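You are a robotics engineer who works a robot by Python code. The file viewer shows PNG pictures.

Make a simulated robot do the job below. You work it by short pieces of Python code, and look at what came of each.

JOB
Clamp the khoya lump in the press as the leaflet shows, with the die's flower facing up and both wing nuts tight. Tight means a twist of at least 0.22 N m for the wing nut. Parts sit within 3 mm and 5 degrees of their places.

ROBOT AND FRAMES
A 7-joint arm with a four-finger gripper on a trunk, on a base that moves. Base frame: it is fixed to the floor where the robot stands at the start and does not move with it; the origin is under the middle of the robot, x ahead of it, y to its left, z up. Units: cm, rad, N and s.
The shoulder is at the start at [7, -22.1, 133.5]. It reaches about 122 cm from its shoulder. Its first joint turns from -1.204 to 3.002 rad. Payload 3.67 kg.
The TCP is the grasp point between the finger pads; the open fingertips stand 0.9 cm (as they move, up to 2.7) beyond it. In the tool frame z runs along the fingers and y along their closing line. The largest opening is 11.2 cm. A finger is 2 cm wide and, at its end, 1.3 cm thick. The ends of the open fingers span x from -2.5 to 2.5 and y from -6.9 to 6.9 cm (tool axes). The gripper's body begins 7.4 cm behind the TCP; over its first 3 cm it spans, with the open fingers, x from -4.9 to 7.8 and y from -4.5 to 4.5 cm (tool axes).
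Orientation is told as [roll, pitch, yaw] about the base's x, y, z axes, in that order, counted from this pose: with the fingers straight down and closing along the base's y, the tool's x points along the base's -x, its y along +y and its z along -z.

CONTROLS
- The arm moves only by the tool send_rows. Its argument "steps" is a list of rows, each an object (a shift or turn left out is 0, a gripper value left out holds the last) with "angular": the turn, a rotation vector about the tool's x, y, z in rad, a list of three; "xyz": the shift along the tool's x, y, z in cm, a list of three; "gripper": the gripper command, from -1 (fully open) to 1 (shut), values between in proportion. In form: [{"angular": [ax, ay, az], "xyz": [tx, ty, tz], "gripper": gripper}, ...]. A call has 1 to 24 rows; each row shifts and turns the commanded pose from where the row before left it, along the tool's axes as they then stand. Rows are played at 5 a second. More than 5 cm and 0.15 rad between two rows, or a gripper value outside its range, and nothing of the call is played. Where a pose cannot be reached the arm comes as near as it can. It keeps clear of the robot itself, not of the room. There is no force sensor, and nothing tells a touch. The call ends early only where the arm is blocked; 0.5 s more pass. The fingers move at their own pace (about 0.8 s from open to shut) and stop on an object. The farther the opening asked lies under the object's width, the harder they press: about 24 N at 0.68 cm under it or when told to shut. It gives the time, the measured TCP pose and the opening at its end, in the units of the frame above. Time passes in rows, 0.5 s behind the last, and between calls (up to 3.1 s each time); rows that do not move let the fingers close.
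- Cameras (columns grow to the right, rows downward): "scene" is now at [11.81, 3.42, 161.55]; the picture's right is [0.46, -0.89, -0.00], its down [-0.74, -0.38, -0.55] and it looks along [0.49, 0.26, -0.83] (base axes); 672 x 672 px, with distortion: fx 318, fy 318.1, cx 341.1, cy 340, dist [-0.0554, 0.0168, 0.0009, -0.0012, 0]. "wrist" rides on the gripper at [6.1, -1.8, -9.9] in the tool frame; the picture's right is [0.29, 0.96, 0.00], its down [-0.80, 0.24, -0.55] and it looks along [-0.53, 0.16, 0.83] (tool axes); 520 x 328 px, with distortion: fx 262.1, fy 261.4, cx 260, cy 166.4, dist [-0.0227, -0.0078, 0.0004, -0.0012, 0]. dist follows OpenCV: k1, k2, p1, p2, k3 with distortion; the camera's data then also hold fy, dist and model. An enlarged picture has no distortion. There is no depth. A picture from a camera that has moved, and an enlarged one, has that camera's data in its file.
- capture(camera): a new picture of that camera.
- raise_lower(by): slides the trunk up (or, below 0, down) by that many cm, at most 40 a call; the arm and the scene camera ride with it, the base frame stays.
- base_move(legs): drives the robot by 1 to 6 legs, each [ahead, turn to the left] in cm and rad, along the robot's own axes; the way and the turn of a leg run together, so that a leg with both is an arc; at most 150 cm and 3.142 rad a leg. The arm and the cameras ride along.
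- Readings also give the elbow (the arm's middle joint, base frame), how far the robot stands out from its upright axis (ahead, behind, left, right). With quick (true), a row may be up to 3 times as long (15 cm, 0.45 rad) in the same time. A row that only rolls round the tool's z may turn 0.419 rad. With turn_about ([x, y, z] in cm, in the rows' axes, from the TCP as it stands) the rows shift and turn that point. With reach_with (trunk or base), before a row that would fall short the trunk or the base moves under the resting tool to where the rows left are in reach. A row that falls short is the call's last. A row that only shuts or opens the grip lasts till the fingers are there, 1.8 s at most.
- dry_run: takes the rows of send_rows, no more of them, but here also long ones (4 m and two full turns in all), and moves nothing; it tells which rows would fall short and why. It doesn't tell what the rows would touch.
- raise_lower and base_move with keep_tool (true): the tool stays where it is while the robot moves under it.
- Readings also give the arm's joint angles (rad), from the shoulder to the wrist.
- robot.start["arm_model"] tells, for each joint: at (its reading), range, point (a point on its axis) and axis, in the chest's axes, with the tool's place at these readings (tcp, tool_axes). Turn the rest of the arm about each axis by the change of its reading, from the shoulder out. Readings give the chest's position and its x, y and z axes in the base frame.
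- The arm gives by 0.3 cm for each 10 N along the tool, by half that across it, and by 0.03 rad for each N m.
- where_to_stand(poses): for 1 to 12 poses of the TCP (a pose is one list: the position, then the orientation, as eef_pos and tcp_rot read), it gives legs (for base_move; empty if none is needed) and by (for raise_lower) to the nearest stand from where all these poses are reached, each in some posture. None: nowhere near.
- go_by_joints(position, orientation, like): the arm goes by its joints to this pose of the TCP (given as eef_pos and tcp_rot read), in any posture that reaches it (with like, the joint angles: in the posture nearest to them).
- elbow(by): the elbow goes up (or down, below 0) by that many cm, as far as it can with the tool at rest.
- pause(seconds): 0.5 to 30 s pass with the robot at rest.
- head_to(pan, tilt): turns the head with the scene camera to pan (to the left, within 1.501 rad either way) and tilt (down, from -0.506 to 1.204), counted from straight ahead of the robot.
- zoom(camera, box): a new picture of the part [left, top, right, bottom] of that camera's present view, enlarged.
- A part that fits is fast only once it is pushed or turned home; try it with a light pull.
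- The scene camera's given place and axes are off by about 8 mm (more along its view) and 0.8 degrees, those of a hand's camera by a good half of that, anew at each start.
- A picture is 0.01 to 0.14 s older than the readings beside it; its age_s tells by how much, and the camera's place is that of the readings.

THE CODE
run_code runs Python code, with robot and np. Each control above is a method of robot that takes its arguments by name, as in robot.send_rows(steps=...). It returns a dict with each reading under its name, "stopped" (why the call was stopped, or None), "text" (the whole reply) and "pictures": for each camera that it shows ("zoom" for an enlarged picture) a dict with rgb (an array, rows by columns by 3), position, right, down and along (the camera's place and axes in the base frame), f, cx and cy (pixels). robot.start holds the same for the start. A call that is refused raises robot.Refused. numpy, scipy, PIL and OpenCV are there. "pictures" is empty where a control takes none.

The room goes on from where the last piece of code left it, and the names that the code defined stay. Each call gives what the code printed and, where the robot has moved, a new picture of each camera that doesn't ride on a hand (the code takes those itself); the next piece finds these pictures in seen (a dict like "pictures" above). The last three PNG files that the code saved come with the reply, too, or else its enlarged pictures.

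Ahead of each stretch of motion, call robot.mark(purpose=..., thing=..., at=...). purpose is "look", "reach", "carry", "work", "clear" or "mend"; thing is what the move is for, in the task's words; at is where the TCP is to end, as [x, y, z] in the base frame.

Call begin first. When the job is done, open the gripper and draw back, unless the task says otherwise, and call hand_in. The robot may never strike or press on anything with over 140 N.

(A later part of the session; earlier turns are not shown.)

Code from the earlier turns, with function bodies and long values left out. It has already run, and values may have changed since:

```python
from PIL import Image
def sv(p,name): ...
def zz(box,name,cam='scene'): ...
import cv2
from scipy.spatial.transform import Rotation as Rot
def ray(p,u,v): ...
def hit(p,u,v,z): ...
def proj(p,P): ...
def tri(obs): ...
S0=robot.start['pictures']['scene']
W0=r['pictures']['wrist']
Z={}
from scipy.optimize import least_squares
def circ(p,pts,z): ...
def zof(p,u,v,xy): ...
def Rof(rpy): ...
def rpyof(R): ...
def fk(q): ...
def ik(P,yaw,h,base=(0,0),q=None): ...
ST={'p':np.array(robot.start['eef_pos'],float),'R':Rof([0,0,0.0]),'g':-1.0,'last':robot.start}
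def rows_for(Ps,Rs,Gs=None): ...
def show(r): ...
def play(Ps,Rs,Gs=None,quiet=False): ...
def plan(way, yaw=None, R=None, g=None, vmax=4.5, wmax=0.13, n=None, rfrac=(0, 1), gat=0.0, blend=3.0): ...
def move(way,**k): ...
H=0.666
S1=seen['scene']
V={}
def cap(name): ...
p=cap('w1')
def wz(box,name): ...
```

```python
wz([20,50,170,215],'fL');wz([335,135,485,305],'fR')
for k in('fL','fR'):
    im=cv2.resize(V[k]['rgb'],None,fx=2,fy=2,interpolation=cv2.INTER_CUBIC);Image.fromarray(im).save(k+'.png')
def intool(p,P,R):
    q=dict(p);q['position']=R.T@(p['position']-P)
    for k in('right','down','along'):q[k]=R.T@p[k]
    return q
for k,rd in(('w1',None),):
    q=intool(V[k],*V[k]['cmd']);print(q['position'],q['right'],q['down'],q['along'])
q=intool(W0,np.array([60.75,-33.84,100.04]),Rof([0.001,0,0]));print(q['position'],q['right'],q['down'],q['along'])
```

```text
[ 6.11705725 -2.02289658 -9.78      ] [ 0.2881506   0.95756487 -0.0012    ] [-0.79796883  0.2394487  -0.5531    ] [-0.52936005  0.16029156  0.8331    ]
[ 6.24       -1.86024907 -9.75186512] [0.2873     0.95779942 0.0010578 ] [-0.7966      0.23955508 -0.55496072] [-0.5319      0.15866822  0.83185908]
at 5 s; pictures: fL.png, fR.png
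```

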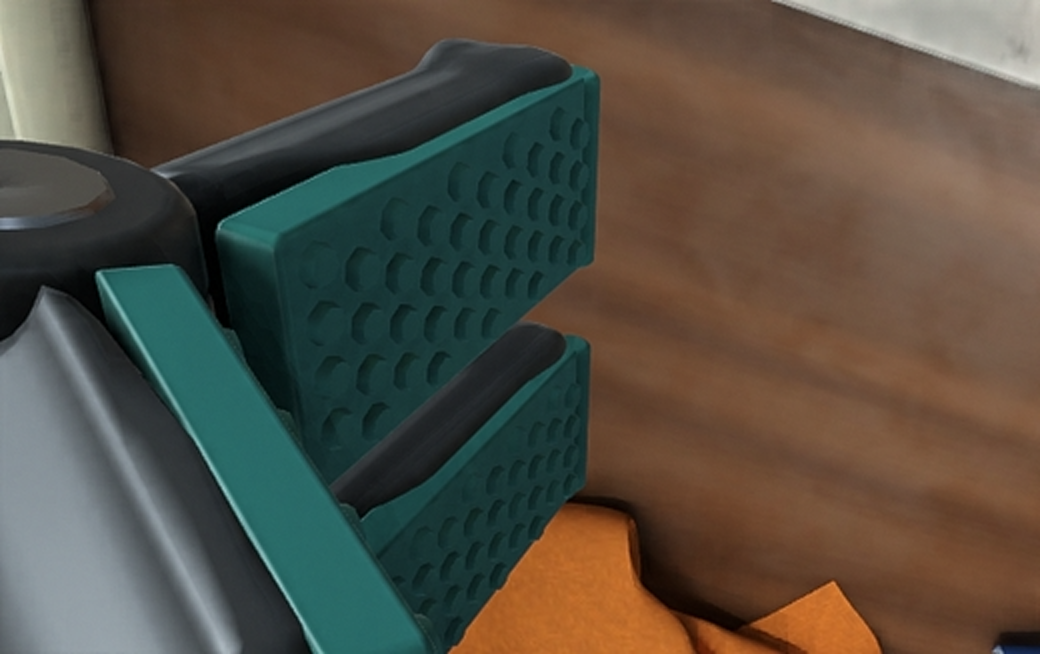

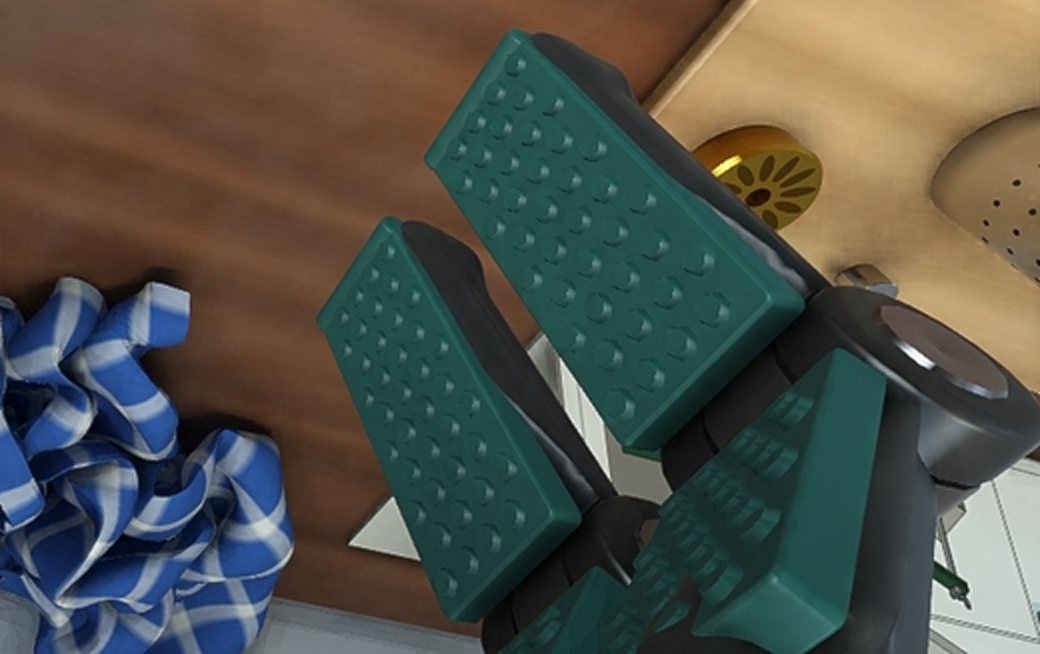

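```python
def camR(p): return np.array([p['right'],p['down'],p['along']]).T
def orth(M):
    U,_,Vt=np.linalg.svd(M);return U@Vt
qa=intool(V['w1'],*V['w1']['cmd'])
Cn=np.array([6.15,-1.87,-9.83]);Rn=orth(camR(qa)+camR(q))
def pc(p,Xc): return np.stack([Xc[...,0]/Xc[...,2]*p['f']+p['cx'],Xc[...,1]/Xc[...,2]*p['f']+p['cy']],-1)
padobs=[('fL',1,'o',-1,'t',599,78),('fL',1,'i',-1,'t',593,262),('fL',-1,'i',-1,'t',590,345),('fL',-1,'o',-1,'t',583,490),
('fR',1,'o',1,'t',510,32),('fR',1,'i',1,'t',425,160),('fR',-1,'i',1,'t',385,218),('fR',-1,'o',1,'t',318,322),
('fR',1,'o',1,'b',775,308),('fR',1,'i',1,'b',625,447),('fR',-1,'i',1,'b',553,522),('fR',-1,'o',1,'b',447,617),('fL',1,'o',-1,'b',280,240)]
def padres(C,Rc,xo,xi,zb,hg=5.6,zt=0.9,hb=None):
    out=[]
    for k,sx,io,sy,tb,u,v in padobs:
        X=np.array([sx*(xo if io=='o' else xi),sy*(hg if tb=='t' or hb is None else hb),zt if tb=='t' else zb])
        out.append(pc(V[k],Rc.T@(X-C))-[(u-0.5)/2,(v-0.5)/2])
    return np.ravel(out)
def f(x):
    return np.r_[padres(Cn+x[:3],Rot.from_rotvec(x[3:6]).as_matrix()@Rn,*x[6:9],hg=x[9],hb=x[10]),x[:3]/0.3,x[3:6]/0.006,(x[9]-5.6)/0.05]
s=least_squares(f,[0,0,0,0,0,0,2.4,0.5,-3,5.6,5.6]);print(s.x.round(4),s.fun.round(1))
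print(np.sqrt(np.diag(np.linalg.inv(s.jac.T@s.jac))).round(4))
```

```text
[-1.6920e-01 -7.8000e-02  6.0180e-01 -7.7000e-03  1.1000e-03 -4.2000e-03
  2.4820e+00  5.3740e-01 -3.5151e+00  5.6343e+00  5.8098e+00] [ 0.7 -0.4  0.2 -0.9 -0.   1.1  0.9 -3.1  0.9  1.1  0.3  0.6 -0.7  2.4
 -0.8 -0.1  0.3 -3.4 -0.6  1.1  0.4 -2.4 -0.1  2.3 -0.9  1.8 -0.6 -0.3
  2.  -1.3  0.2 -0.7  0.7]
[0.0585 0.0432 0.0884 0.0026 0.0029 0.0019 0.0236 0.0111 0.0432 0.0472
 0.0521]
at 5 s; pictures: none, as the robot has not moved
```

```python
def padres(C,Rc,xc,wt,wb,zb,hg=5.6,zt=0.9,hb=None):
    out=[]
    for k,sx,io,sy,tb,u,v in padobs:
        w=wt if tb=='t' else wb
        X=np.array([sx*(xc+(w/2 if io=='o' else -w/2)),sy*(hg if tb=='t' or hb is None else hb),zt if tb=='t' else zb])
        out.append(pc(V[k],Rc.T@(X-C))-[(u-0.5)/2,(v-0.5)/2])
    return np.ravel(out)
def f(x):
    return np.r_[padres(Cn+x[:3],Rot.from_rotvec(x[3:6]).as_matrix()@Rn,*x[6:10],hg=x[10],hb=x[11]),x[:3]/0.3,x[3:6]/0.006,(x[10]-5.6)/0.05]
s=least_squares(f,[0,0,0,0,0,0,1.5,1.9,2,-3,5.6,5.6]);print(s.x.round(4),s.fun.round(1))
print(np.sqrt(np.diag(np.linalg.inv(s.jac.T@s.jac))).round(4))
print(Cn+s.x[:3])
# dry run of reach to die
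Ps,Rs,Gs=plan([[56,40,106],[54.2,42.7,101]],yaw=0.63,g=-0.4)
print(len(Ps),robot.dry_run(steps=rows_for(Ps,Rs,Gs))['text'])
```

```text
[-1.9070e-01 -5.2600e-02  5.8100e-01 -5.8000e-03  3.5000e-03 -3.8000e-03
  1.5094e+00  1.9817e+00  1.8958e+00 -3.5147e+00  5.6342e+00  5.8125e+00] [ 0.9 -1.5  0.2 -0.2  0.1  0.2  0.9 -2.6  1.2  0.4 -0.1  1.3 -0.3  2.1
 -1.   0.6 -0.8 -2.9  0.3  0.1 -0.1 -1.7  0.7  2.  -1.   2.2 -0.6 -0.2
  1.9 -1.   0.6 -0.6  0.7]
[0.0588 0.0439 0.0888 0.0027 0.003  0.0019 0.0149 0.025  0.0264 0.0432
 0.0472 0.0522]
[ 5.95932385 -1.92259878 -9.24903847]
11 every row is in reach
at 5 s; pictures: scene
```

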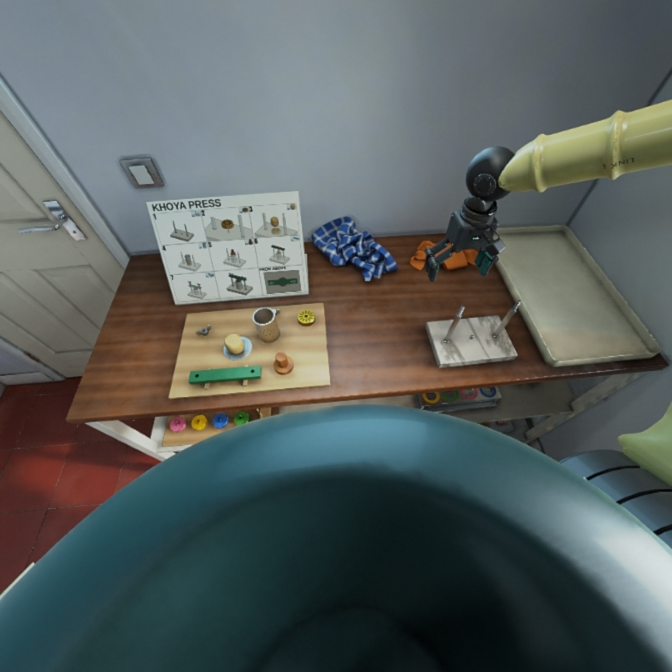

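```python
robot.mark(purpose='reach',thing='die',at=[54.1,42.7,91.5])
r=move([[55.5,39.5,106],[54.1,42.7,101]],yaw=0.63,g=-0.34)
cap('w2');print(proj(V['w2'],[[54.1,42.7,90.2],[51,52,90],[44.5,48.8,97]]))
```

```text
t 7.7 pos [54.28, 42.78, 100.98] rot [-0.001, 0.004, 0.629] gap 7.46 stopped None q [2.042, 0.262, 0.749, 1.829, 1.955, 0.845, -1.883]
   cmd [ 54.1  42.7 101. ] [0.   0.   0.63] err [ 0.18  0.08 -0.02] [-0.003  0.003 -0.001]
[[260.67082298  87.5171281 ]
 [349.16163548 147.35386381]
 [462.29916804 108.28506724]]
at 8 s; pictures: scene, w2.png
```

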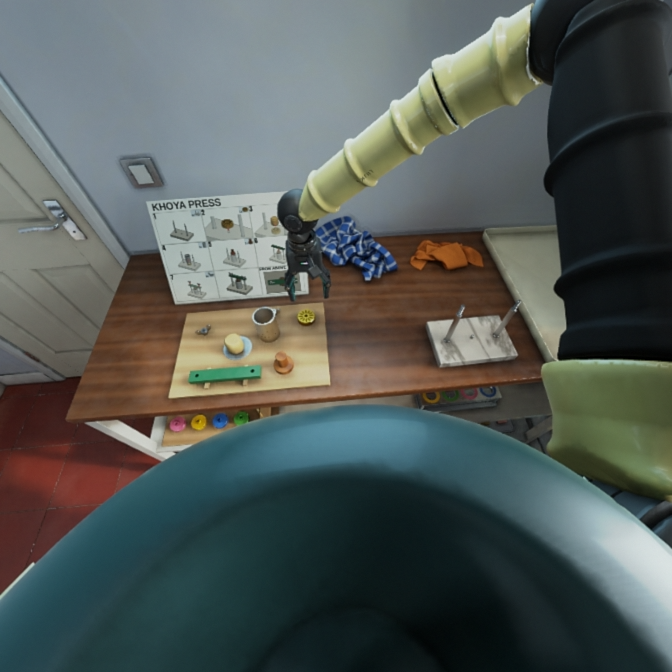

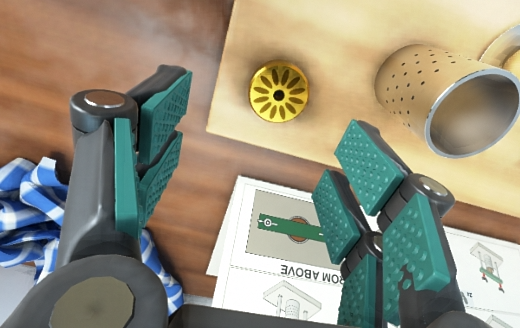

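```python
wz([222,57,334,127],'w2die');wz([370,40,520,165],'w2cyl')
Z['g2']=zz([262,235,352,330],'a.png')
print(Z['g2']['position'])
```

```text
[ 10.6    6.81 161.4 ]
at 8 s; pictures: w2die.png, w2cyl.png, a.png
```

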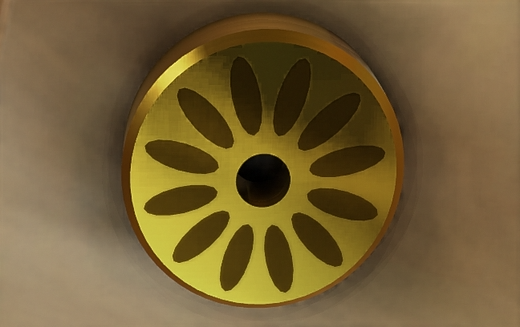

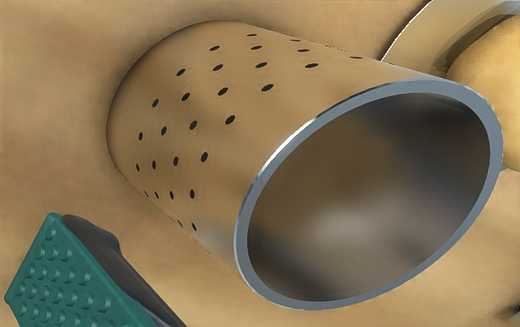

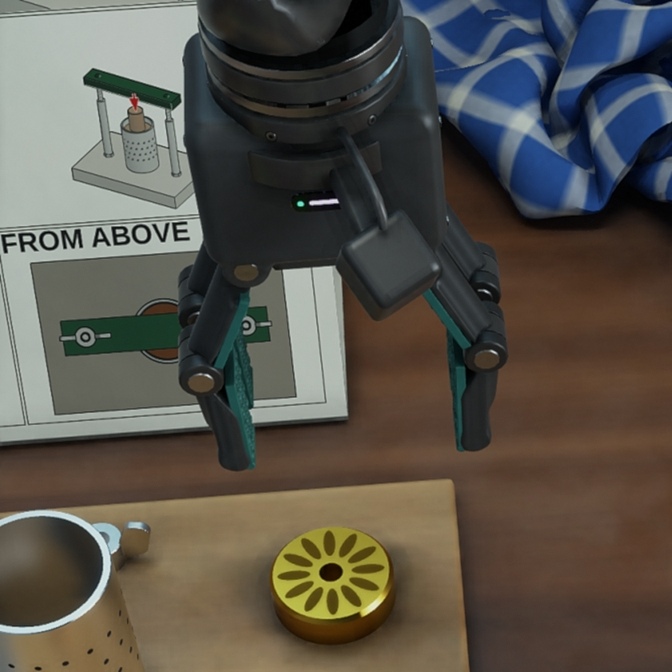

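```python
wz([120,55,220,215],'f2L');wz([305,110,425,245],'f2R')
for k in('f2L','f2R'):
    im=cv2.resize(V[k]['rgb'],None,fx=2,fy=2,interpolation=cv2.INTER_CUBIC);Image.fromarray(im).save(k+'.png')
```

```text
at 8 s; pictures: f2L.png, f2R.png
```

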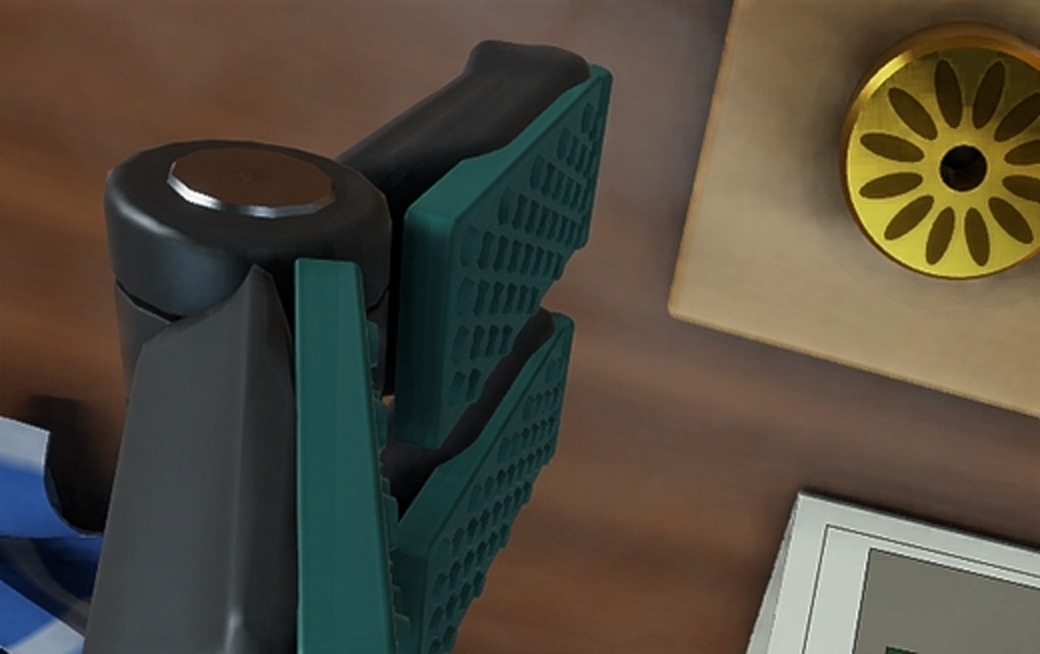

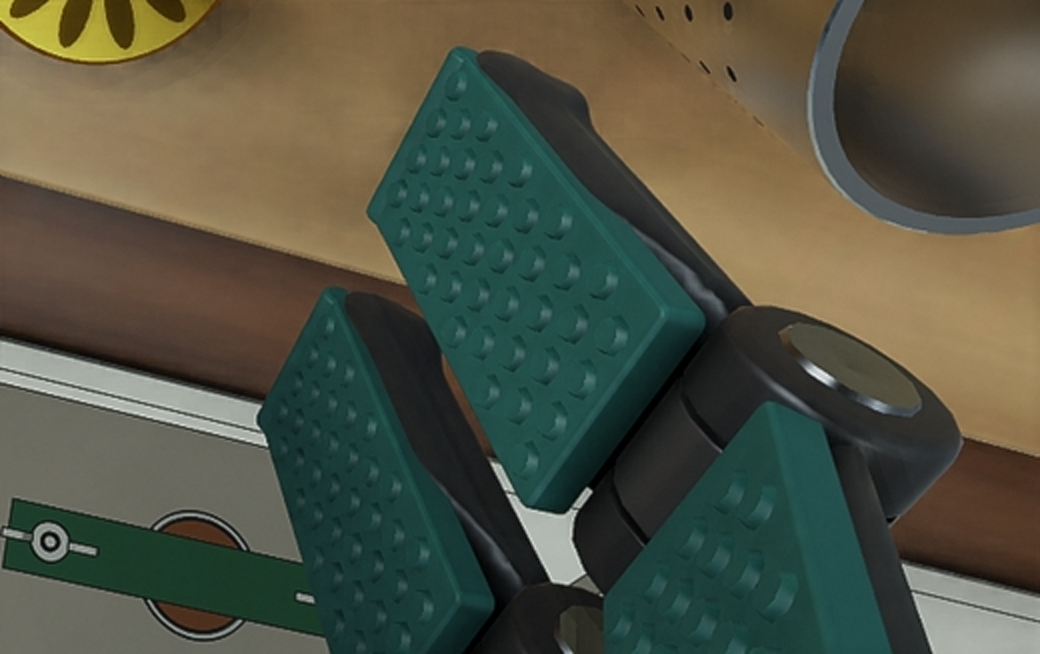

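```python
class BA:
    def __init__(s): s.x={};s.pri={};s.obs=[];s.fixed=set()
    def add(s,n,v,sig=None):
        v=np.atleast_1d(np.array(v,float));s.x[n]=v.copy()
        if sig is not None: s.pri[n]=(v.copy(),np.broadcast_to(np.array(sig,float),v.shape).copy())
    def solve(s,verbose=True,thr=2.5):
        names=[n for n in s.x if n not in s.fixed];idx={};k=0
        for n in names: idx[n]=slice(k,k+len(s.x[n]));k+=len(s.x[n])
        class D(dict):
            def __getitem__(d,n): d.used.add(n);return dict.__getitem__(d,n)
        X=D({n:v.copy() for n,v in s.x.items()});deps=[]
        for lab,fn in s.obs:
            X.used=set();fn(X);deps.append([n for n in X.used if n in idx])
        X=dict(X)
        for it in range(12):
            Hh=np.eye(k)*1e-6;g=np.zeros(k);cost=0
            for n in names:
                if n in s.pri:
                    m,sg=s.pri[n];i=np.arange(k)[idx[n]];Hh[i,i]+=1/sg**2;g[i]+=(X[n]-m)/sg**2;cost+=(((X[n]-m)/sg)**2).sum()
            for (lab,fn),dp in zip(s.obs,deps):
                r0=np.ravel(fn(X));J=[];I=[]
                for n in dp:
                    for j in range(len(X[n])):
                        X[n][j]+=1e-5;J.append((np.ravel(fn(X))-r0)/1e-5);X[n][j]-=1e-5;I.append(idx[n].start+j)
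                if not I: continue
                w=1/np.maximum(1,np.abs(r0)/2) if it>2 else np.ones_like(r0)
                J=np.array(J).T;Hh[np.ix_(I,I)]+=J.T@(J*w[:,None]);g[I]+=J.T@(r0*w);cost+=(r0**2*w).sum()
            d=-np.linalg.solve(Hh,g)
            for n in names: X[n]+=d[idx[n]]
            if np.abs(d).max()<1e-3 and it>3: break
        s.x=X;C=np.linalg.inv(Hh);s.sd={n:np.sqrt(np.diag(C)[idx[n]]) for n in names};s.C=C;s.idx=idx
        if verbose:
            print('cost',round(cost,1),'it',it)
            for lab,fn in s.obs:
                r=np.ravel(fn(X))
                if np.abs(r).max()>thr: print('  big',lab,r.round(1)[:14])
    def p(s,*ns):
        for n in ns: print(n,s.x[n].round(3 if n not in('wr','sr') else 4),'+-',s.sd.get(n,np.zeros(1)).round(3))
def rv(v): return cv2.Rodrigues(np.array(v,float))[0]
B=BA()
B.add('wc',Cn,0.35);B.add('wr',[0,0,0],0.006);B.add('sc',[0,0,0],[0.5,0.5,0.8]);B.add('sr',[0,0,0],0.010)
STOP={}
def addstop(name,p,cmd=True):
    Rc=orth(camR(p));R1=Rc@Rn.T;P1=p['position']-R1@Cn
    Ps=[P1,np.array(p['read']['eef_pos'])];Rs=[R1,Rof(p['read']['tcp_rot'])]
    if cmd: Ps.append(p['cmd'][0]);Rs.append(p['cmd'][1])
    STOP[name]=(np.mean(Ps,0),orth(sum(Rs)));B.add('d'+name,np.zeros(6),[0.07]*3+[0.0012]*3)
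def tool(X,st):
    P,R=STOP[st];d=X['d'+st];return P+d[:3],rv(d[3:])@R
SSTOP={}
def addscene(name,ps):
    SSTOP[name]=(np.mean([p['position'] for p in ps],0),orth(sum(camR(p) for p in ps)));B.add('d'+name,np.zeros(6),[0.1]*3+[0.0015]*3)
def camp(X,st):
    if st in SSTOP:
        P,R=SSTOP[st];d=X['d'+st];return P+d[:3]+R@X['sc'],rv(d[3:])@R@rv(X['sr'])
    if st=='T': return X['wc'],rv(X['wr'])@Rn
    P,R=tool(X,st);return P+R@X['wc'],R@rv(X['wr'])@Rn
def nrm(p,uv):
    uv=np.atleast_2d(np.array(uv,float))
    if p.get('dist') is not None:
        K=np.array([[p['f'],0,p['cx']],[0,p.get('fy',p['f']),p['cy']],[0,0,1.]])
        return cv2.undistortPoints(uv[:,None],K,np.array(p['dist'],float))[:,0]
    return (uv-[p['cx'],p['cy']])/p['f']
def getp(X,P): return X[P] if isinstance(P,str) else P(X)
def opt(lab,p,st,P,uv,sig=1.0):
    n=nrm(p,uv)[0];f=p['f']
    def fn(X):
        C,R=camp(X,st);c=R.T@(getp(X,P)-C);return (c[:2]/c[2]-n)*f/sig
    B.obs.append((lab,fn))
def ocirc(lab,p,st,P,rad,uv,sig=1.0):
    n=np.c_[nrm(p,uv),np.ones(len(uv))];f=p['f']
    def fn(X):
        C,R=camp(X,st);c=getp(X,P);d=n@R.T;t=(c[2]-C[2])/d[:,2];Q=C+d*t[:,None]
        r=getp(X,rad)
        return (np.linalg.norm(Q[:,:2]-c[:2],axis=1)-r)/np.abs(t)*f/sig
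    B.obs.append((lab,fn))
def cpic(p,st):
    q=dict(p);C,R=camp(B.x,st);q['position']=C;q['right'],q['down'],q['along']=R.T;return q
W0['read']=robot.start;W0['cmd']=(np.array([60.75,-33.84,100.04]),Rof([0,0,0]))
addstop('w0',W0);addstop('w1',V['w1']);addstop('w2',V['w2'])
addscene('s0',[S0]);addscene('s1',[S1,Z['g2']])
# pads
B.add('pad',[1.5,1.98,1.9,4.4,0.18],[0.1,0.1,0.1,0.5,0.2])  # xc,wt,wb,len,toe
B.add('f1',[5.6,0.9],[0.05,0.1]);B.add('f2',[3.73,2.0],[0.05,1])
def padpt(fk_,sx,io,sy,tb):
    def P(X):
        xc,wt,wb,ln,toe=X['pad'];hg,zt=X[fk_];w=wt if tb=='t' else wb
        return np.array([sx*(xc+(w/2 if io=='o' else -w/2)),sy*(hg+(toe if tb=='b' else 0)),zt-(ln if tb=='b' else 0)])
    return P
for k,sx,io,sy,tb,u,v in padobs: opt('pad1',V[k],'T',padpt('f1',sx,io,sy,tb),[(u-.5)/2,(v-.5)/2],1.5)
pad2=[('f2L',1,'o',-1,'t',611,72),('f2L',1,'i',-1,'t',587,243),('f2L',-1,'i',-1,'t',574,322),('f2L',-1,'o',-1,'t',554,455),('f2L',1,'o',-1,'b',455,225),('f2L',1,'i',-1,'b',436,448),
('f2R',1,'o',1,'t',454,47),('f2R',1,'i',1,'t',367,212),('f2R',-1,'i',1,'t',327,288),('f2R',-1,'o',1,'t',257,420),('f2R',1,'o',1,'b',667,314),('f2R',1,'i',1,'b',528,507),('f2R',-1,'i',1,'b',460,603)]
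for k,sx,io,sy,tb,u,v in pad2: opt('pad2',V[k],'T',padpt('f2',sx,io,sy,tb),[(u-.5)/2,(v-.5)/2],1.5)
def padw(st,*a):
    g=padpt(*a)
    def P(X):
        p,R=tool(X,st);return p+R@g(X)
    return P
opt('gpad',Z['g2'],'s1',padw('w2','f2',1,'o',1,'t'),[256,468],2);opt('gpad',Z['g2'],'s1',padw('w2','f2',1,'o',-1,'t'),[456,451],2)
B.add('die',[53.5,43.7,90.2])
opt('die',Z['die'],'s0','die',[323,308],1.5);opt('die',Z['die1'],'s1','die',[337,324],1.5);opt('die',Z['g2'],'s1','die',[331,572],1)
opt('die',V['w1b'],'w1','die',[211,214],1.5);opt('die',V['w2die'],'w2','die',[263.5,180.5],1)
B.add('slabz',[89.5]);B.add('FL',[68.9,12.3]);B.add('FR',[82.3,-5.1])
sl=lambda n:(lambda X:np.r_[X[n],X['slabz']])
opt('FL',Z['pegs1'],'s1',sl('FL'),[41,292],2);opt('FL',V['w1a'],'w1',sl('FL'),[270,304],2)
opt('FR',Z['pegs1'],'s1',sl('FR'),[475,251],2);opt('FR',V['w1c'],'w1',sl('FR'),[134,74],3);opt('FR',Z['pegs'],'s0',sl('FR'),[453,236],2)
B.add('tipL',[65.6,5.5,104.9]);opt('tipL',Z['pegs1'],'s1','tipL',[258,194],1.5);opt('tipL',V['w1a'],'w1','tipL',[215,19],1.5);opt('tipL',Z['pegs'],'s0','tipL',[198,180],1.5)
B.add('bc',[60,42,88.7]);opt('bc',Z['die1'],'s1','bc',[599,125],3);opt('bc',V['f2L'],'w2','bc',[333.5,158],1.5);opt('bc',Z['die'],'s0','bc',[585,102],3)
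B.add('cyl',[44,49.5,97]);B.add('cylr',[2.85]);B.add('cylri',[2.6])
ocirc('cylo',Z['cyl'],'s0','cyl','cylr',[(141,255),(310,117),(400,145),(439,210),(265,351),(175,325)],2)
ocirc('cylo',V['w2cyl'],'w2','cyl','cylr',[(234,245),(305,310),(502,140),(430,80),(300,138)],2)
B.solve();B.p('wc','wr','sc','sr','pad','f1','f2','die','slabz','tipL','bc','cyl','cylr','dw1','dw2','ds0','ds1')
```

```text
cost 1727.1 it 11
  big gpad [  0.3 -22. ]
  big gpad [-22.6 -29. ]
  big die [ 0.9 -9.6]
  big die [-40.8  -0.1]
  big FL [ 26.4 -11.3]
  big FR [4.4 1.6]
  big cylo [ 2.9 -0.1 -0.2  3.6 -1.6  0.7]
  big cylo [ 0.3 -3.  -1.5  1.4 -1.6]
wc [ 5.889 -1.901 -8.959] +- [0.05  0.03  0.116]
wr [-0.0053  0.0046 -0.0046] +- [0.002 0.003 0.001]
sc [  1.849   2.2   -24.893] +- [0.374 0.382 0.267]
sr [-0.0529 -0.0003  0.1061] +- [0.004 0.003 0.003]
pad [1.494 1.968 1.887 4.389 0.17 ] +- [0.013 0.023 0.022 0.038 0.017]
f1 [5.58  1.104] +- [0.038 0.095]
f2 [3.754 2.446] +- [0.027 0.098]
die [56.325 47.244 76.045] +- [0.124 0.128 0.245]
slabz [87.021] +- [0.468]
tipL [ 61.904  -7.843 103.683] +- [0.079 0.078 0.268]
bc [72.359 48.743 64.46 ] +- [0.516 0.349 0.879]
cyl [42.218 53.876 91.342] +- [0.106 0.136 0.18 ]
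cylr [3.76] +- [0.024]
dw1 [-0.154  0.415 -0.079  0.001  0.002  0.003] +- [0.066 0.069 0.069 0.001 0.001 0.001]
dw2 [ 0.264 -0.314 -0.056 -0.001 -0.002 -0.001] +- [0.066 0.069 0.068 0.001 0.001 0.001]
ds0 [-0.065 -0.282 -0.04  -0.005  0.001 -0.004] +- [0.093 0.092 0.091 0.001 0.001 0.001]
ds1 [-0.16   0.078  0.316  0.006  0.001  0.002] +- [0.093 0.092 0.092 0.001 0.001 0.001]
at 8 s; pictures: none, as the robot has not moved
```

```python
V['w1']['read']={'eef_pos':[68.77,10.82,110.91],'tcp_rot':[0.0005,0,0.666]}
addstop('w1',V['w1'])
for n,(m,sg) in B.pri.items(): B.x[n]=m.copy()
for n,v in dict(die=[53.5,43.7,90.2],slabz=[89.5],FL=[68.9,12.3],FR=[82.3,-5.1],tipL=[65.6,5.5,104.9],bc=[60,42,88.7],cyl=[44,49.5,97],cylr=[2.85]).items(): B.x[n]=np.array(v,float)
B.solve();B.p('wc','wr','sc','sr','pad','f1','f2','die','slabz','tipL','bc','cyl','cylr','dw1','dw2','ds0','ds1')
```

```text
cost 49.0 it 5
wc [ 5.898 -1.873 -9.209] +- [0.046 0.029 0.113]
wr [-0.0045  0.004  -0.0016] +- [0.002 0.003 0.001]
sc [-0.174  0.425 -1.194] +- [0.292 0.359 0.26 ]
sr [-0.0038 -0.0126 -0.0057] +- [0.004 0.003 0.003]
pad [1.496 1.961 1.892 4.385 0.169] +- [0.012 0.022 0.021 0.036 0.017]
f1 [5.578 0.854] +- [0.035 0.095]
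f2 [3.745 2.175] +- [0.024 0.098]
die [53.498 44.551 88.39 ] +- [0.081 0.096 0.175]
slabz [88.333] +- [0.296]
tipL [ 65.729   5.918 103.613] +- [0.071 0.078 0.209]
bc [61.72  43.778 86.39 ] +- [0.227 0.174 0.393]
cyl [43.705 50.772 95.461] +- [0.088 0.109 0.149]
cylr [2.936] +- [0.017]
dw1 [ 0.01   0.014 -0.004 -0.    -0.    -0.   ] +- [0.062 0.066 0.065 0.001 0.001 0.001]
dw2 [ 0.002 -0.011  0.001 -0.     0.     0.   ] +- [0.062 0.066 0.065 0.001 0.001 0.001]
ds0 [-0.014  0.004  0.012  0.     0.    -0.   ] +- [0.09  0.09  0.087 0.001 0.001 0.001]
ds1 [-0.01  -0.01  -0.006 -0.    -0.     0.001] +- [0.089 0.09  0.088 0.001 0.001 0.001]
at 8 s; pictures: none, as the robot has not moved
```

```python
robot.mark(purpose='reach',thing='die',at=[53.5,44.55,89.6])
r=move([[53.5,44.55,97],[53.5,44.55,92.5]],vmax=3)
cap('w3');addstop('w3',V['w3'])
def wzat(P,half,name,st):
    uv=proj(cpic(V[st],st),[P])[0];hw=half*520/328
    x0=np.clip(uv[0]-hw,0,520-2*hw);y0=np.clip(uv[1]-half,0,328-2*half)
    p=wz([float(x0),float(y0),float(x0+2*hw),float(y0+2*half)],name);return p
p=wzat(B.x['die'],55,'w3die','w3');print(proj(cpic(p,'w3'),[B.x['die']]))
```

```text
t 9.0 pos [53.66, 44.6, 92.46] rot [0.0, 0.004, 0.629] gap 7.46 stopped None q [1.925, 0.18, 0.696, 1.747, 1.897, 0.756, -1.841]
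   cmd [53.5  44.55 92.5 ] [0.   0.   0.63] err [ 0.16  0.05 -0.04] [-0.002  0.003 -0.001]
[[259.41985931 164.31910604]]
at 9 s; pictures: scene, w3.png, w3die.png
```

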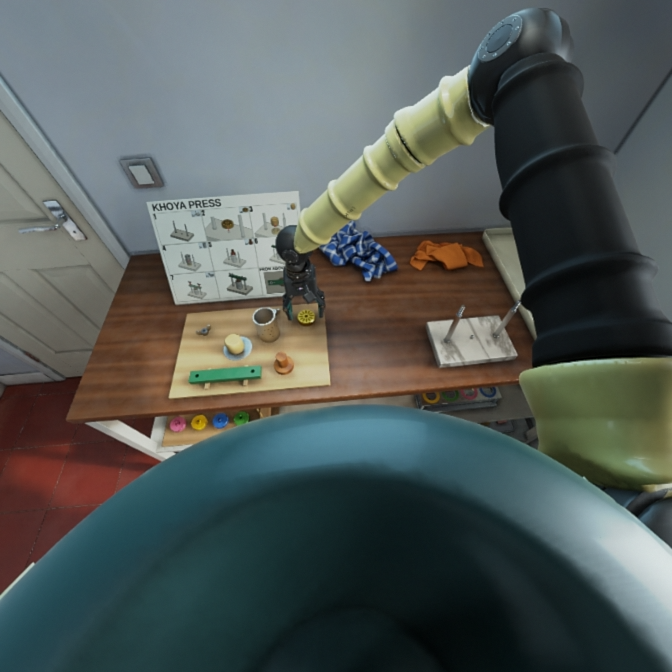

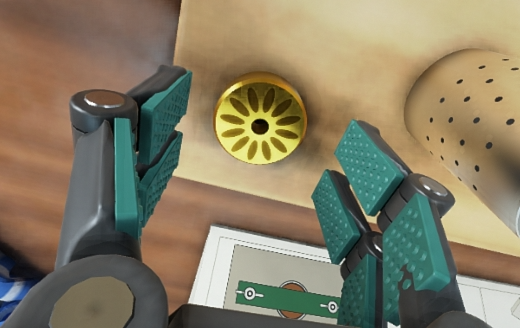

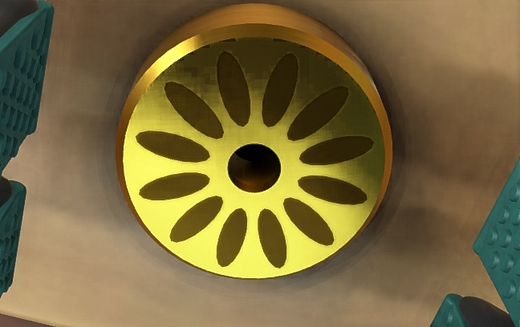

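```python
def rectify(p,c,half,res=0.02):
    n=int(2*half/res);g=(np.arange(n)-(n-1)/2)*res
    X=np.stack(np.meshgrid(c[0]+g,c[1]+g),-1).reshape(-1,2);uv=proj(p,np.c_[X,np.full(len(X),c[2])]).reshape(n,n,2).astype(np.float32)
    return cv2.remap(p['rgb'],uv[...,0],uv[...,1],cv2.INTER_CUBIC),g
def edgepts(p,c,r,w=0.12,n=72,sign=0,ch=None,rng=(0,360),minmag=6,normal=None):
    # p calibrated picture; search radially for the strongest edge near radius r on the plane through c
    im=p['rgb'].astype(np.float32);im=cv2.GaussianBlur(im,(0,0),0.7);out=[]
    for a in np.radians(np.linspace(rng[0],rng[1],n,endpoint=False)):
        rr=np.linspace(r-w,r+w,41);uv=proj(p,np.c_[c[0]+rr*np.cos(a),c[1]+rr*np.sin(a),np.full(41,c[2])]).astype(np.float32)
        if uv.min()<1 or uv[:,0].max()>im.shape[1]-2 or uv[:,1].max()>im.shape[0]-2: continue
        v=cv2.remap(im,uv[None,:,0],uv[None,:,1],cv2.INTER_CUBIC)[0]
        d=(v[4:]-v[:-4])
        m=np.linalg.norm(d,axis=1) if sign==0 else sign*(d.mean(1) if ch is None else d@np.array(ch,float))
        i=int(m.argmax())
        if m[i]<minmag or i==0 or i==len(m)-1: continue
        o=0.5*(m[i-1]-m[i+1])/(m[i-1]-2*m[i]+m[i+1]);t=i+2+o
        out.append([np.interp(t,np.arange(41),uv[:,0]),np.interp(t,np.arange(41),uv[:,1])])
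    return np.array(out)
def draw(p,name,sets,scale=2):
    im=cv2.resize(p['rgb'],None,fx=scale,fy=scale,interpolation=cv2.INTER_CUBIC)
    cols=[(255,0,0),(0,255,0),(0,200,255),(255,0,255),(255,255,0),(255,255,255)]
    for i,S in enumerate(sets):
        for u,v in np.atleast_2d(S):
            if abs(u)<5000 and abs(v)<5000: cv2.circle(im,(int(round((u+.5)*scale-.5)),int(round((v+.5)*scale-.5))),1,cols[i%6],-1)
    Image.fromarray(im).save(name)
def ring(c,r,n=90):
    a=np.linspace(0,2*np.pi,n,endpoint=False);return np.c_[c[0]+r*np.cos(a),c[1]+r*np.sin(a),np.full(n,c[2])]
def petals(p,c):
    im,g=rectify(p,c,2.6);G=im[...,1].astype(np.float32)
    bg=cv2.morphologyEx(G,cv2.MORPH_CLOSE,cv2.getStructuringElement(cv2.MORPH_ELLIPSE,(41,41)))
    rr=np.hypot(*np.meshgrid(g,g));m=((G<0.72*bg)&(rr<2.25)&(rr>0.6)).astype(np.uint8)
    n,lab,st,ce=cv2.connectedComponentsWithStats(m);out=[]
    ar=np.median([a for a in st[1:,4] if a>500])
    for i in range(1,n):
        if 0.85*ar<st[i,4]<1.15*ar: out.append([c[0]+g[0]+ce[i,0]*0.02,c[1]+g[0]+ce[i,1]*0.02,c[2]])
    return np.array(out)
B.add('pet',[1.45,0.0])
first=None
for p,st,uv in[(V['w3die'],'w3',(254,167.5)),(V['w2die'],'w2',(263.5,180.5)),(Z['die1'],'s1',(337,324))]:
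    q=cpic(p,st);c=hit(q,*uv,B.x['die'][2]);Pp=petals(q,c);an=np.arctan2(Pp[:,1]-c[1],Pp[:,0]-c[0])
    ph=np.angle(np.exp(12j*an).mean())/12
    if first is None: first=ph;B.x['pet'][1]=ph
    print(st,len(Pp),ph,np.linalg.norm(Pp-c,axis=1).mean(),Pp.mean(0)-c)
    for P,a in zip(Pp,an):
        k=round((a-first)/(np.pi/6))
        opt('pet'+st,p,st,(lambda k:lambda X:X['die']+X['pet'][0]*np.array([np.cos(X['pet'][1]+k*np.pi/6),np.sin(X['pet'][1]+k*np.pi/6),0]))(k),proj(q,[P])[0],1.0)
opt('die',V['w3die'],'w3','die',[254,167.5],1)
B.add('dieh',[1.56]);B.add('dier',[2.53])
db=lambda X:X['die']-[0,0,X['dieh'][0]]
ocirc('dieb',Z['die1'],'s1',db,'dier',[(225,422),(270,462),(335,478),(400,464),(450,428),(474,375)],2)
ocirc('dieb',V['w3die'],'w3',db,'dier',[(200,17),(260,3),(320,20)],2)
B.solve();B.p('wc','wr','sc','sr','f2','die','dieh','dier','pet','slabz','tipL','bc','cyl','cylr','dw2','dw3')
P,R=tool(B.x,'w3');print('die in tool',R.T@(B.x['die']-P),P)
```

```text
w3 9 0.10862974244280439 1.566436388391505 [3.95701926e-01 2.91992602e-01 1.42108547e-14]
w2 11 0.10851741585100984 1.5588689525986277 [1.25220674e-01 7.24695059e-02 1.42108547e-14]
s1 12 0.10946920289672564 1.5475615922970665 [9.06708638e-03 1.89396094e-02 1.42108547e-14]
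cost 57.7 it 5
  big pad1 [-0.3 -2.5]
wc [ 5.891 -1.869 -9.193] +- [0.043 0.026 0.113]
wr [-0.0045  0.0035 -0.0015] +- [0.002 0.003 0.001]
sc [-0.199  0.588 -1.048] +- [0.267 0.313 0.232]
sr [-0.0011 -0.012  -0.0052] +- [0.004 0.003 0.002]
f2 [3.738 2.165] +- [0.023 0.098]
die [53.555 44.524 88.462] +- [0.059 0.068 0.14 ]
dieh [1.579] +- [0.062]
dier [2.586] +- [0.03]
pet [1.55  0.109] +- [0.007 0.003]
slabz [88.422] +- [0.267]
tipL [ 65.746   5.939 103.608] +- [0.07  0.075 0.196]
bc [61.726 43.725 86.551] +- [0.206 0.154 0.348]
cyl [43.778 50.751 95.483] +- [0.068 0.087 0.139]
cylr [2.933] +- [0.016]
dw2 [ 0.048 -0.015  0.002 -0.     0.     0.   ] +- [0.047 0.049 0.056 0.001 0.001 0.001]
dw3 [-0.054 -0.002 -0.014 -0.     0.     0.   ] +- [0.05  0.051 0.057 0.001 0.001 0.001]
die in tool [ 0.04889514 -0.03316244  4.0107029 ] [53.58062188 44.58681099 92.47230716]
at 9 s; pictures: none, as the robot has not moved
```

```python
r=move([[53.47,44.5,89.7]],vmax=1.5)
def grip(g):
    return play([ST['p']],[ST['R']],[g])
r=grip(0.5)
cap('w4');addstop('w4',V['w4']);p=wzat(B.x['die'],75,'w4die','w4');print(proj(cpic(p,'w4'),[B.x['die']]))
```

```text
t 9.9 pos [53.57, 44.53, 89.71] rot [0.0, 0.004, 0.629] gap 7.46 stopped None q [1.887, 0.166, 0.681, 1.73, 1.866, 0.731, -1.824]
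   cmd [53.47 44.5  89.7 ] [0.   0.   0.63] err [0.1  0.03 0.01] [-0.002  0.003 -0.001]
t 10.7 pos [53.64, 44.52, 89.63] rot [0.0, 0.004, 0.629] gap 4.92 stopped None q [1.887, 0.168, 0.681, 1.728, 1.866, 0.731, -1.826]
   cmd [53.47 44.5  89.7 ] [0.   0.   0.63] err [ 0.17  0.02 -0.07] [-0.002  0.003 -0.001]
[[259.29764816 164.20089442]]
at 11 s; pictures: scene, w4.png, w4die.png
```

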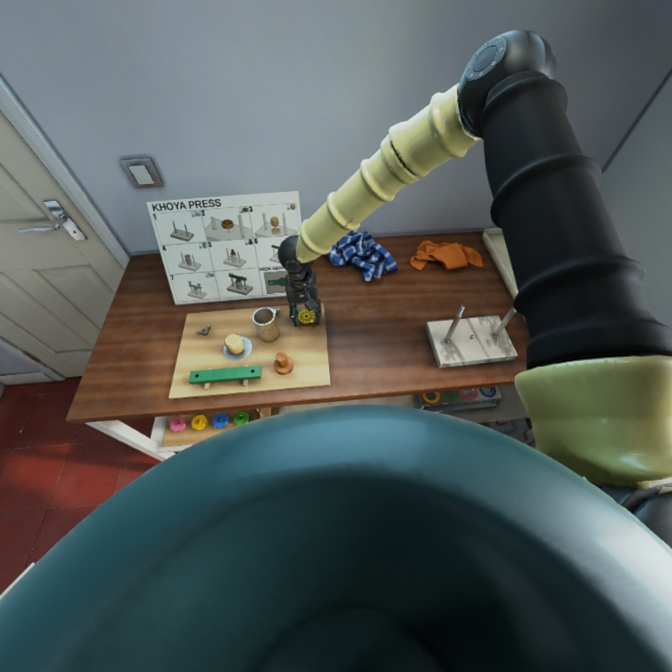

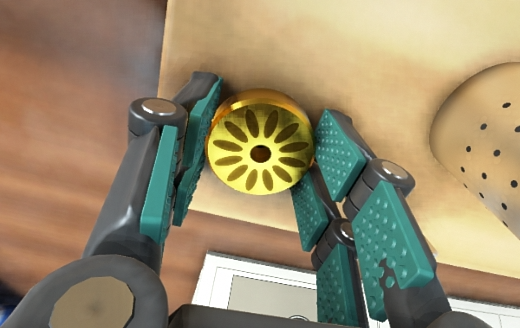

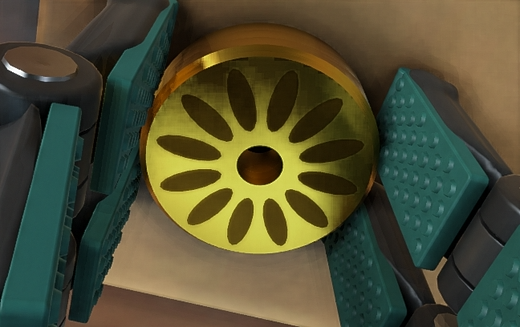

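```python
Z['pL']=zz([435,298,485,350],'a.png');Z['pR']=zz([482,295,532,345],'b.png')
Z['gd']=zz([280,280,335,335],'c.png')
```

```text
at 11 s; pictures: a.png, b.png, c.png
```

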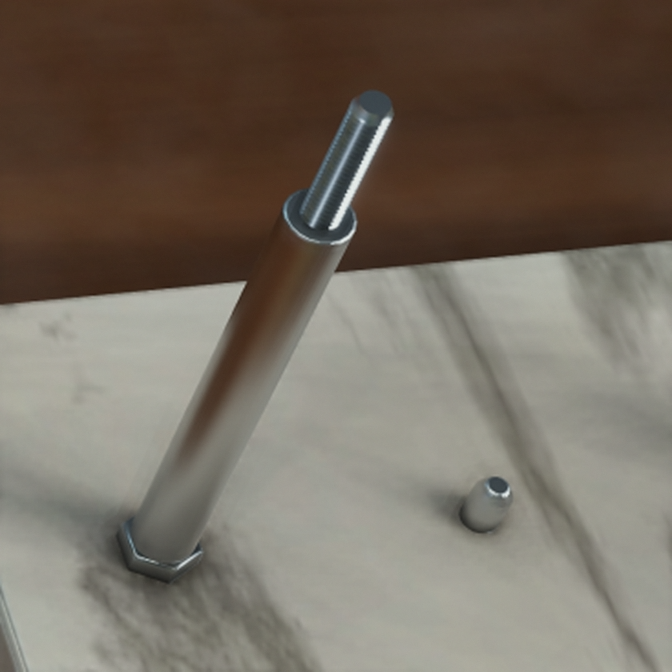

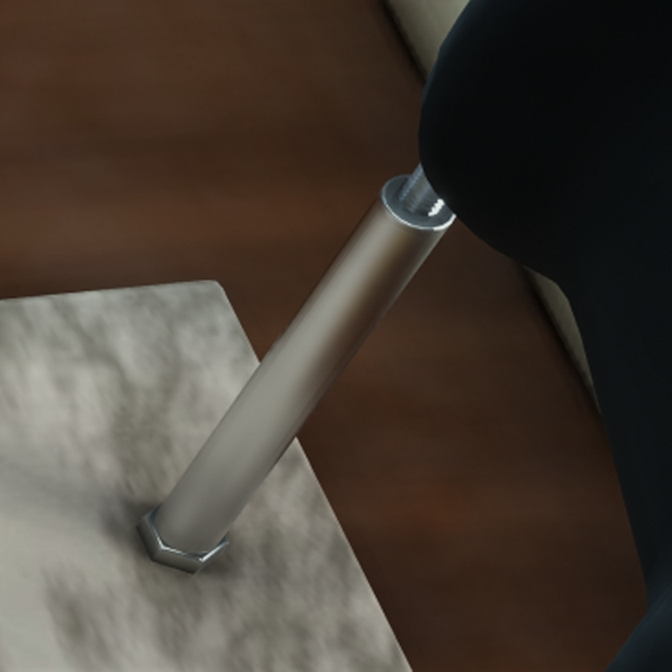

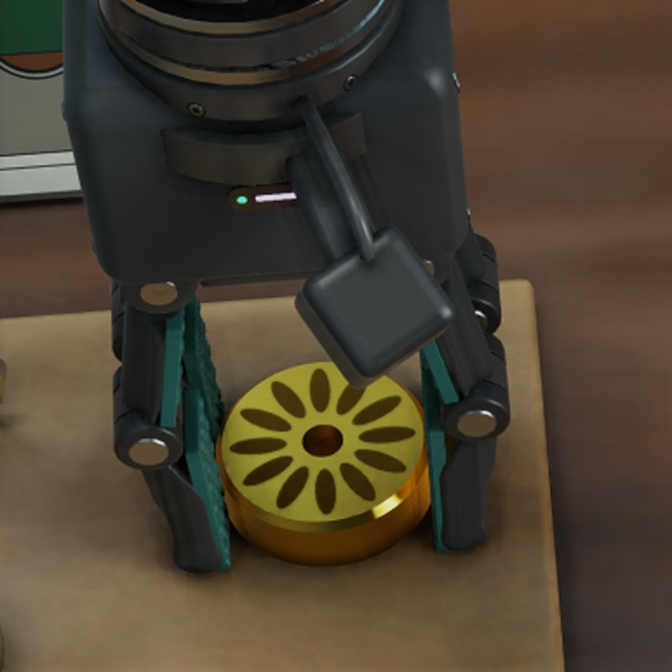

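```python
B.obs=[o for o in B.obs if o[0]!='tipL'];del B.x['tipL']
B.add('pc',[70.5,0.0]);B.add('pa',[0.63]);B.add('ph',[7.1]);B.add('hs',[11.6]);B.add('ht',[15.0]);B.add('hp',[1.0]);B.add('hn',[0.4],0.2)
def post(s,h):
    def P(X):
        a=X['pa'][0];return np.r_[X['pc']+s*X['ph'][0]*np.array([-np.sin(a),np.cos(a)]),X['slabz'][0]+(X[h][0] if isinstance(h,str) else h)]
    return P
opt('tipL',Z['pL'],'s1',post(1,'ht'),[373,103],1.5);opt('tipL',V['w1a'],'w1',post(1,'ht'),[215,19],1.5);opt('tipL',Z['pegs'],'s0',post(1,'ht'),[198,180],1.5)
opt('tipR',Z['pegs1'],'s1',post(-1,'ht'),[601,162],1.5);opt('tipR',Z['pegs'],'s0',post(-1,'ht'),[571,134],1.5)
opt('shL',Z['pL'],'s1',post(1,'hs'),[320,217],1.5);opt('shR',Z['pR'],'s1',post(-1,'hs'),[419,202],1.5)
opt('peg',Z['pL'],'s1',post(0,'hp'),[497.5,485],1.5);opt('pegb',Z['pL'],'s1',post(0,0),[481,515],2.5)
opt('nL',Z['pL'],'s1',post(1,'hn'),[165,540],4);opt('nR',Z['pR'],'s1',post(-1,'hn'),[189,531],4)
opt('die',V['w4die'],'w4','die',[260,165],2)
B.solve();B.p('wc','wr','sc','sr','die','slabz','pc','pa','ph','hs','ht','hp','hn')
P,R=tool(B.x,'w4');print('die in tool',R.T@(B.x['die']-P),P)
pc_=B.x['pc']
pl=plan([[53.5,44.5,101],[60,24,109.5],[pc_[0],pc_[1],109.5]],yaw=B.x['pa'][0],blend=6)
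print(len(pl[0]),robot.dry_run(steps=rows_for(*pl))['text'])
```

```text
cost 68.7 it 5
  big pad1 [-0.3 -2.6]
wc [ 5.89  -1.879 -9.203] +- [0.042 0.025 0.112]
wr [-0.0053  0.004  -0.0017] +- [0.002 0.002 0.001]
sc [-0.12   0.78  -1.007] +- [0.251 0.268 0.217]
sr [ 0.0013 -0.013  -0.0057] +- [0.003 0.003 0.002]
die [53.539 44.518 88.508] +- [0.053 0.062 0.135]
slabz [88.73] +- [0.209]
pc [70.025  0.185] +- [0.081 0.087]
pa [0.639] +- [0.004]
ph [7.169] +- [0.031]
hs [11.546] +- [0.089]
ht [14.877] +- [0.098]
hp [1.197] +- [0.086]
hn [0.407] +- [0.102]
die in tool [3.63221005e-03 7.51111321e-04 1.20098463e+00] [53.5443403  44.5206869  89.70868073]
16 every row is in reach
at 11 s; pictures: scene
```

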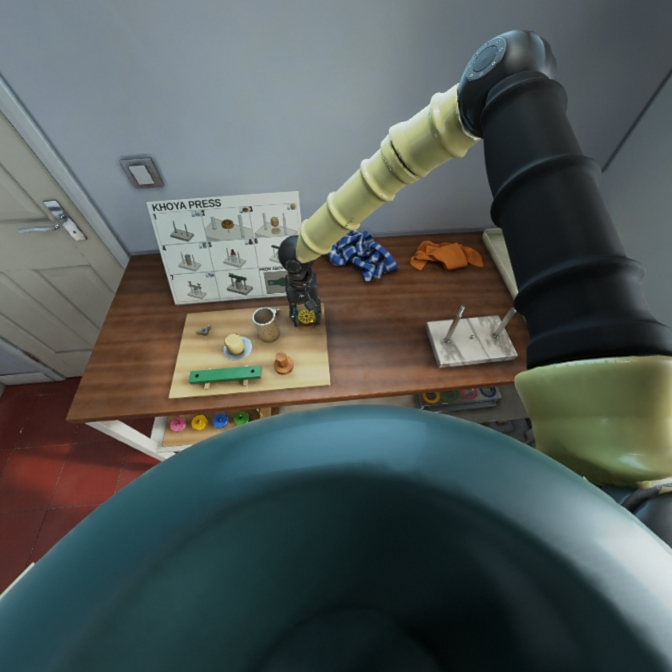

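```python
robot.mark(purpose='carry',thing='die',at=[70.0,0.2,91.5])
r=play(*pl)
cap('w5');addstop('w5',V['w5'])
pegP=lambda:post(0,'hp')(B.x)
p=wzat(pegP(),35,'w5peg','w5');print(proj(cpic(p,'w5'),[pegP(),post(0,0)(B.x)]))
p=wz([170,0,430,164],'w5all')
```

```text
t 14.4 pos [70.32, 0.32, 109.69] rot [-0.002, 0.001, 0.637] gap 4.92 stopped None q [2.683, 1.126, 0.201, 2.183, 1.747, 1.112, -2.395]
   cmd [ 70.03   0.19 109.5 ] [0.    0.    0.639] err [0.29 0.13 0.19] [-0.002 -0.    -0.002]
[[259.42080996 164.89683039]
 [259.20096992 153.84656304]]
at 14 s; pictures: scene, w5.png, w5peg.png, w5all.png
```

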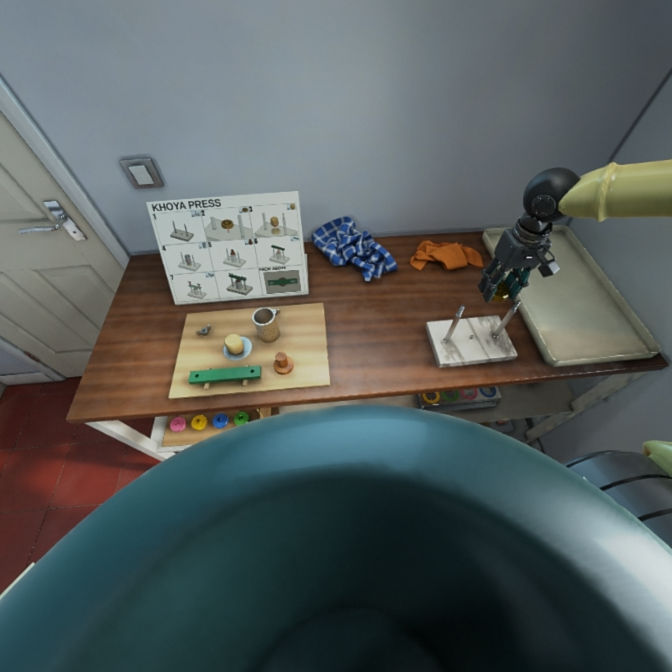

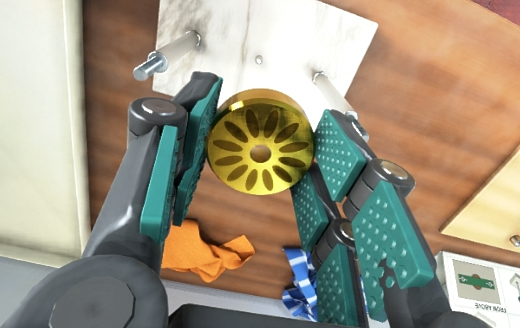

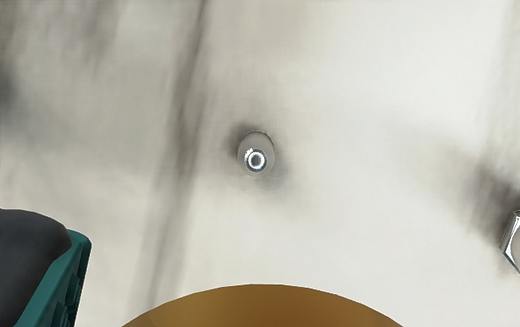

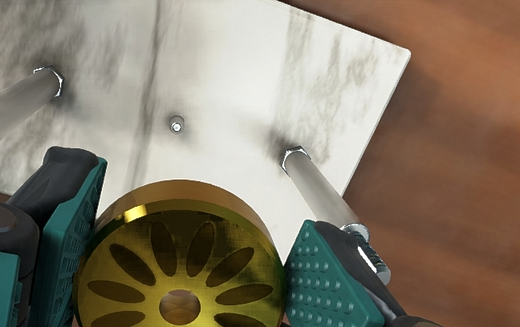

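```python
wz([120,20,220,90],'w5R');wz([295,60,385,150],'w5L');p=wzat(tool(B.x,'w5')[0]-[0,0,1.2],62,'w5die','w5')
print(proj(cpic(V['w5R'],'w5'),[post(-1,'ht')(B.x),post(-1,'hs')(B.x),post(-1,'hn')(B.x)]))
print(proj(cpic(V['w5L'],'w5'),[post(1,'ht')(B.x),post(1,'hs')(B.x),post(1,'hn')(B.x)]))
```

```text
[[128.23611774 265.59961923]
 [212.6165102  206.54067473]
 [368.40117537  97.50494232]]
[[347.128109   291.96527161]
 [294.04042802 218.83177572]
 [189.67959974  75.06448235]]
at 14 s; pictures: w5R.png, w5L.png, w5die.png
```

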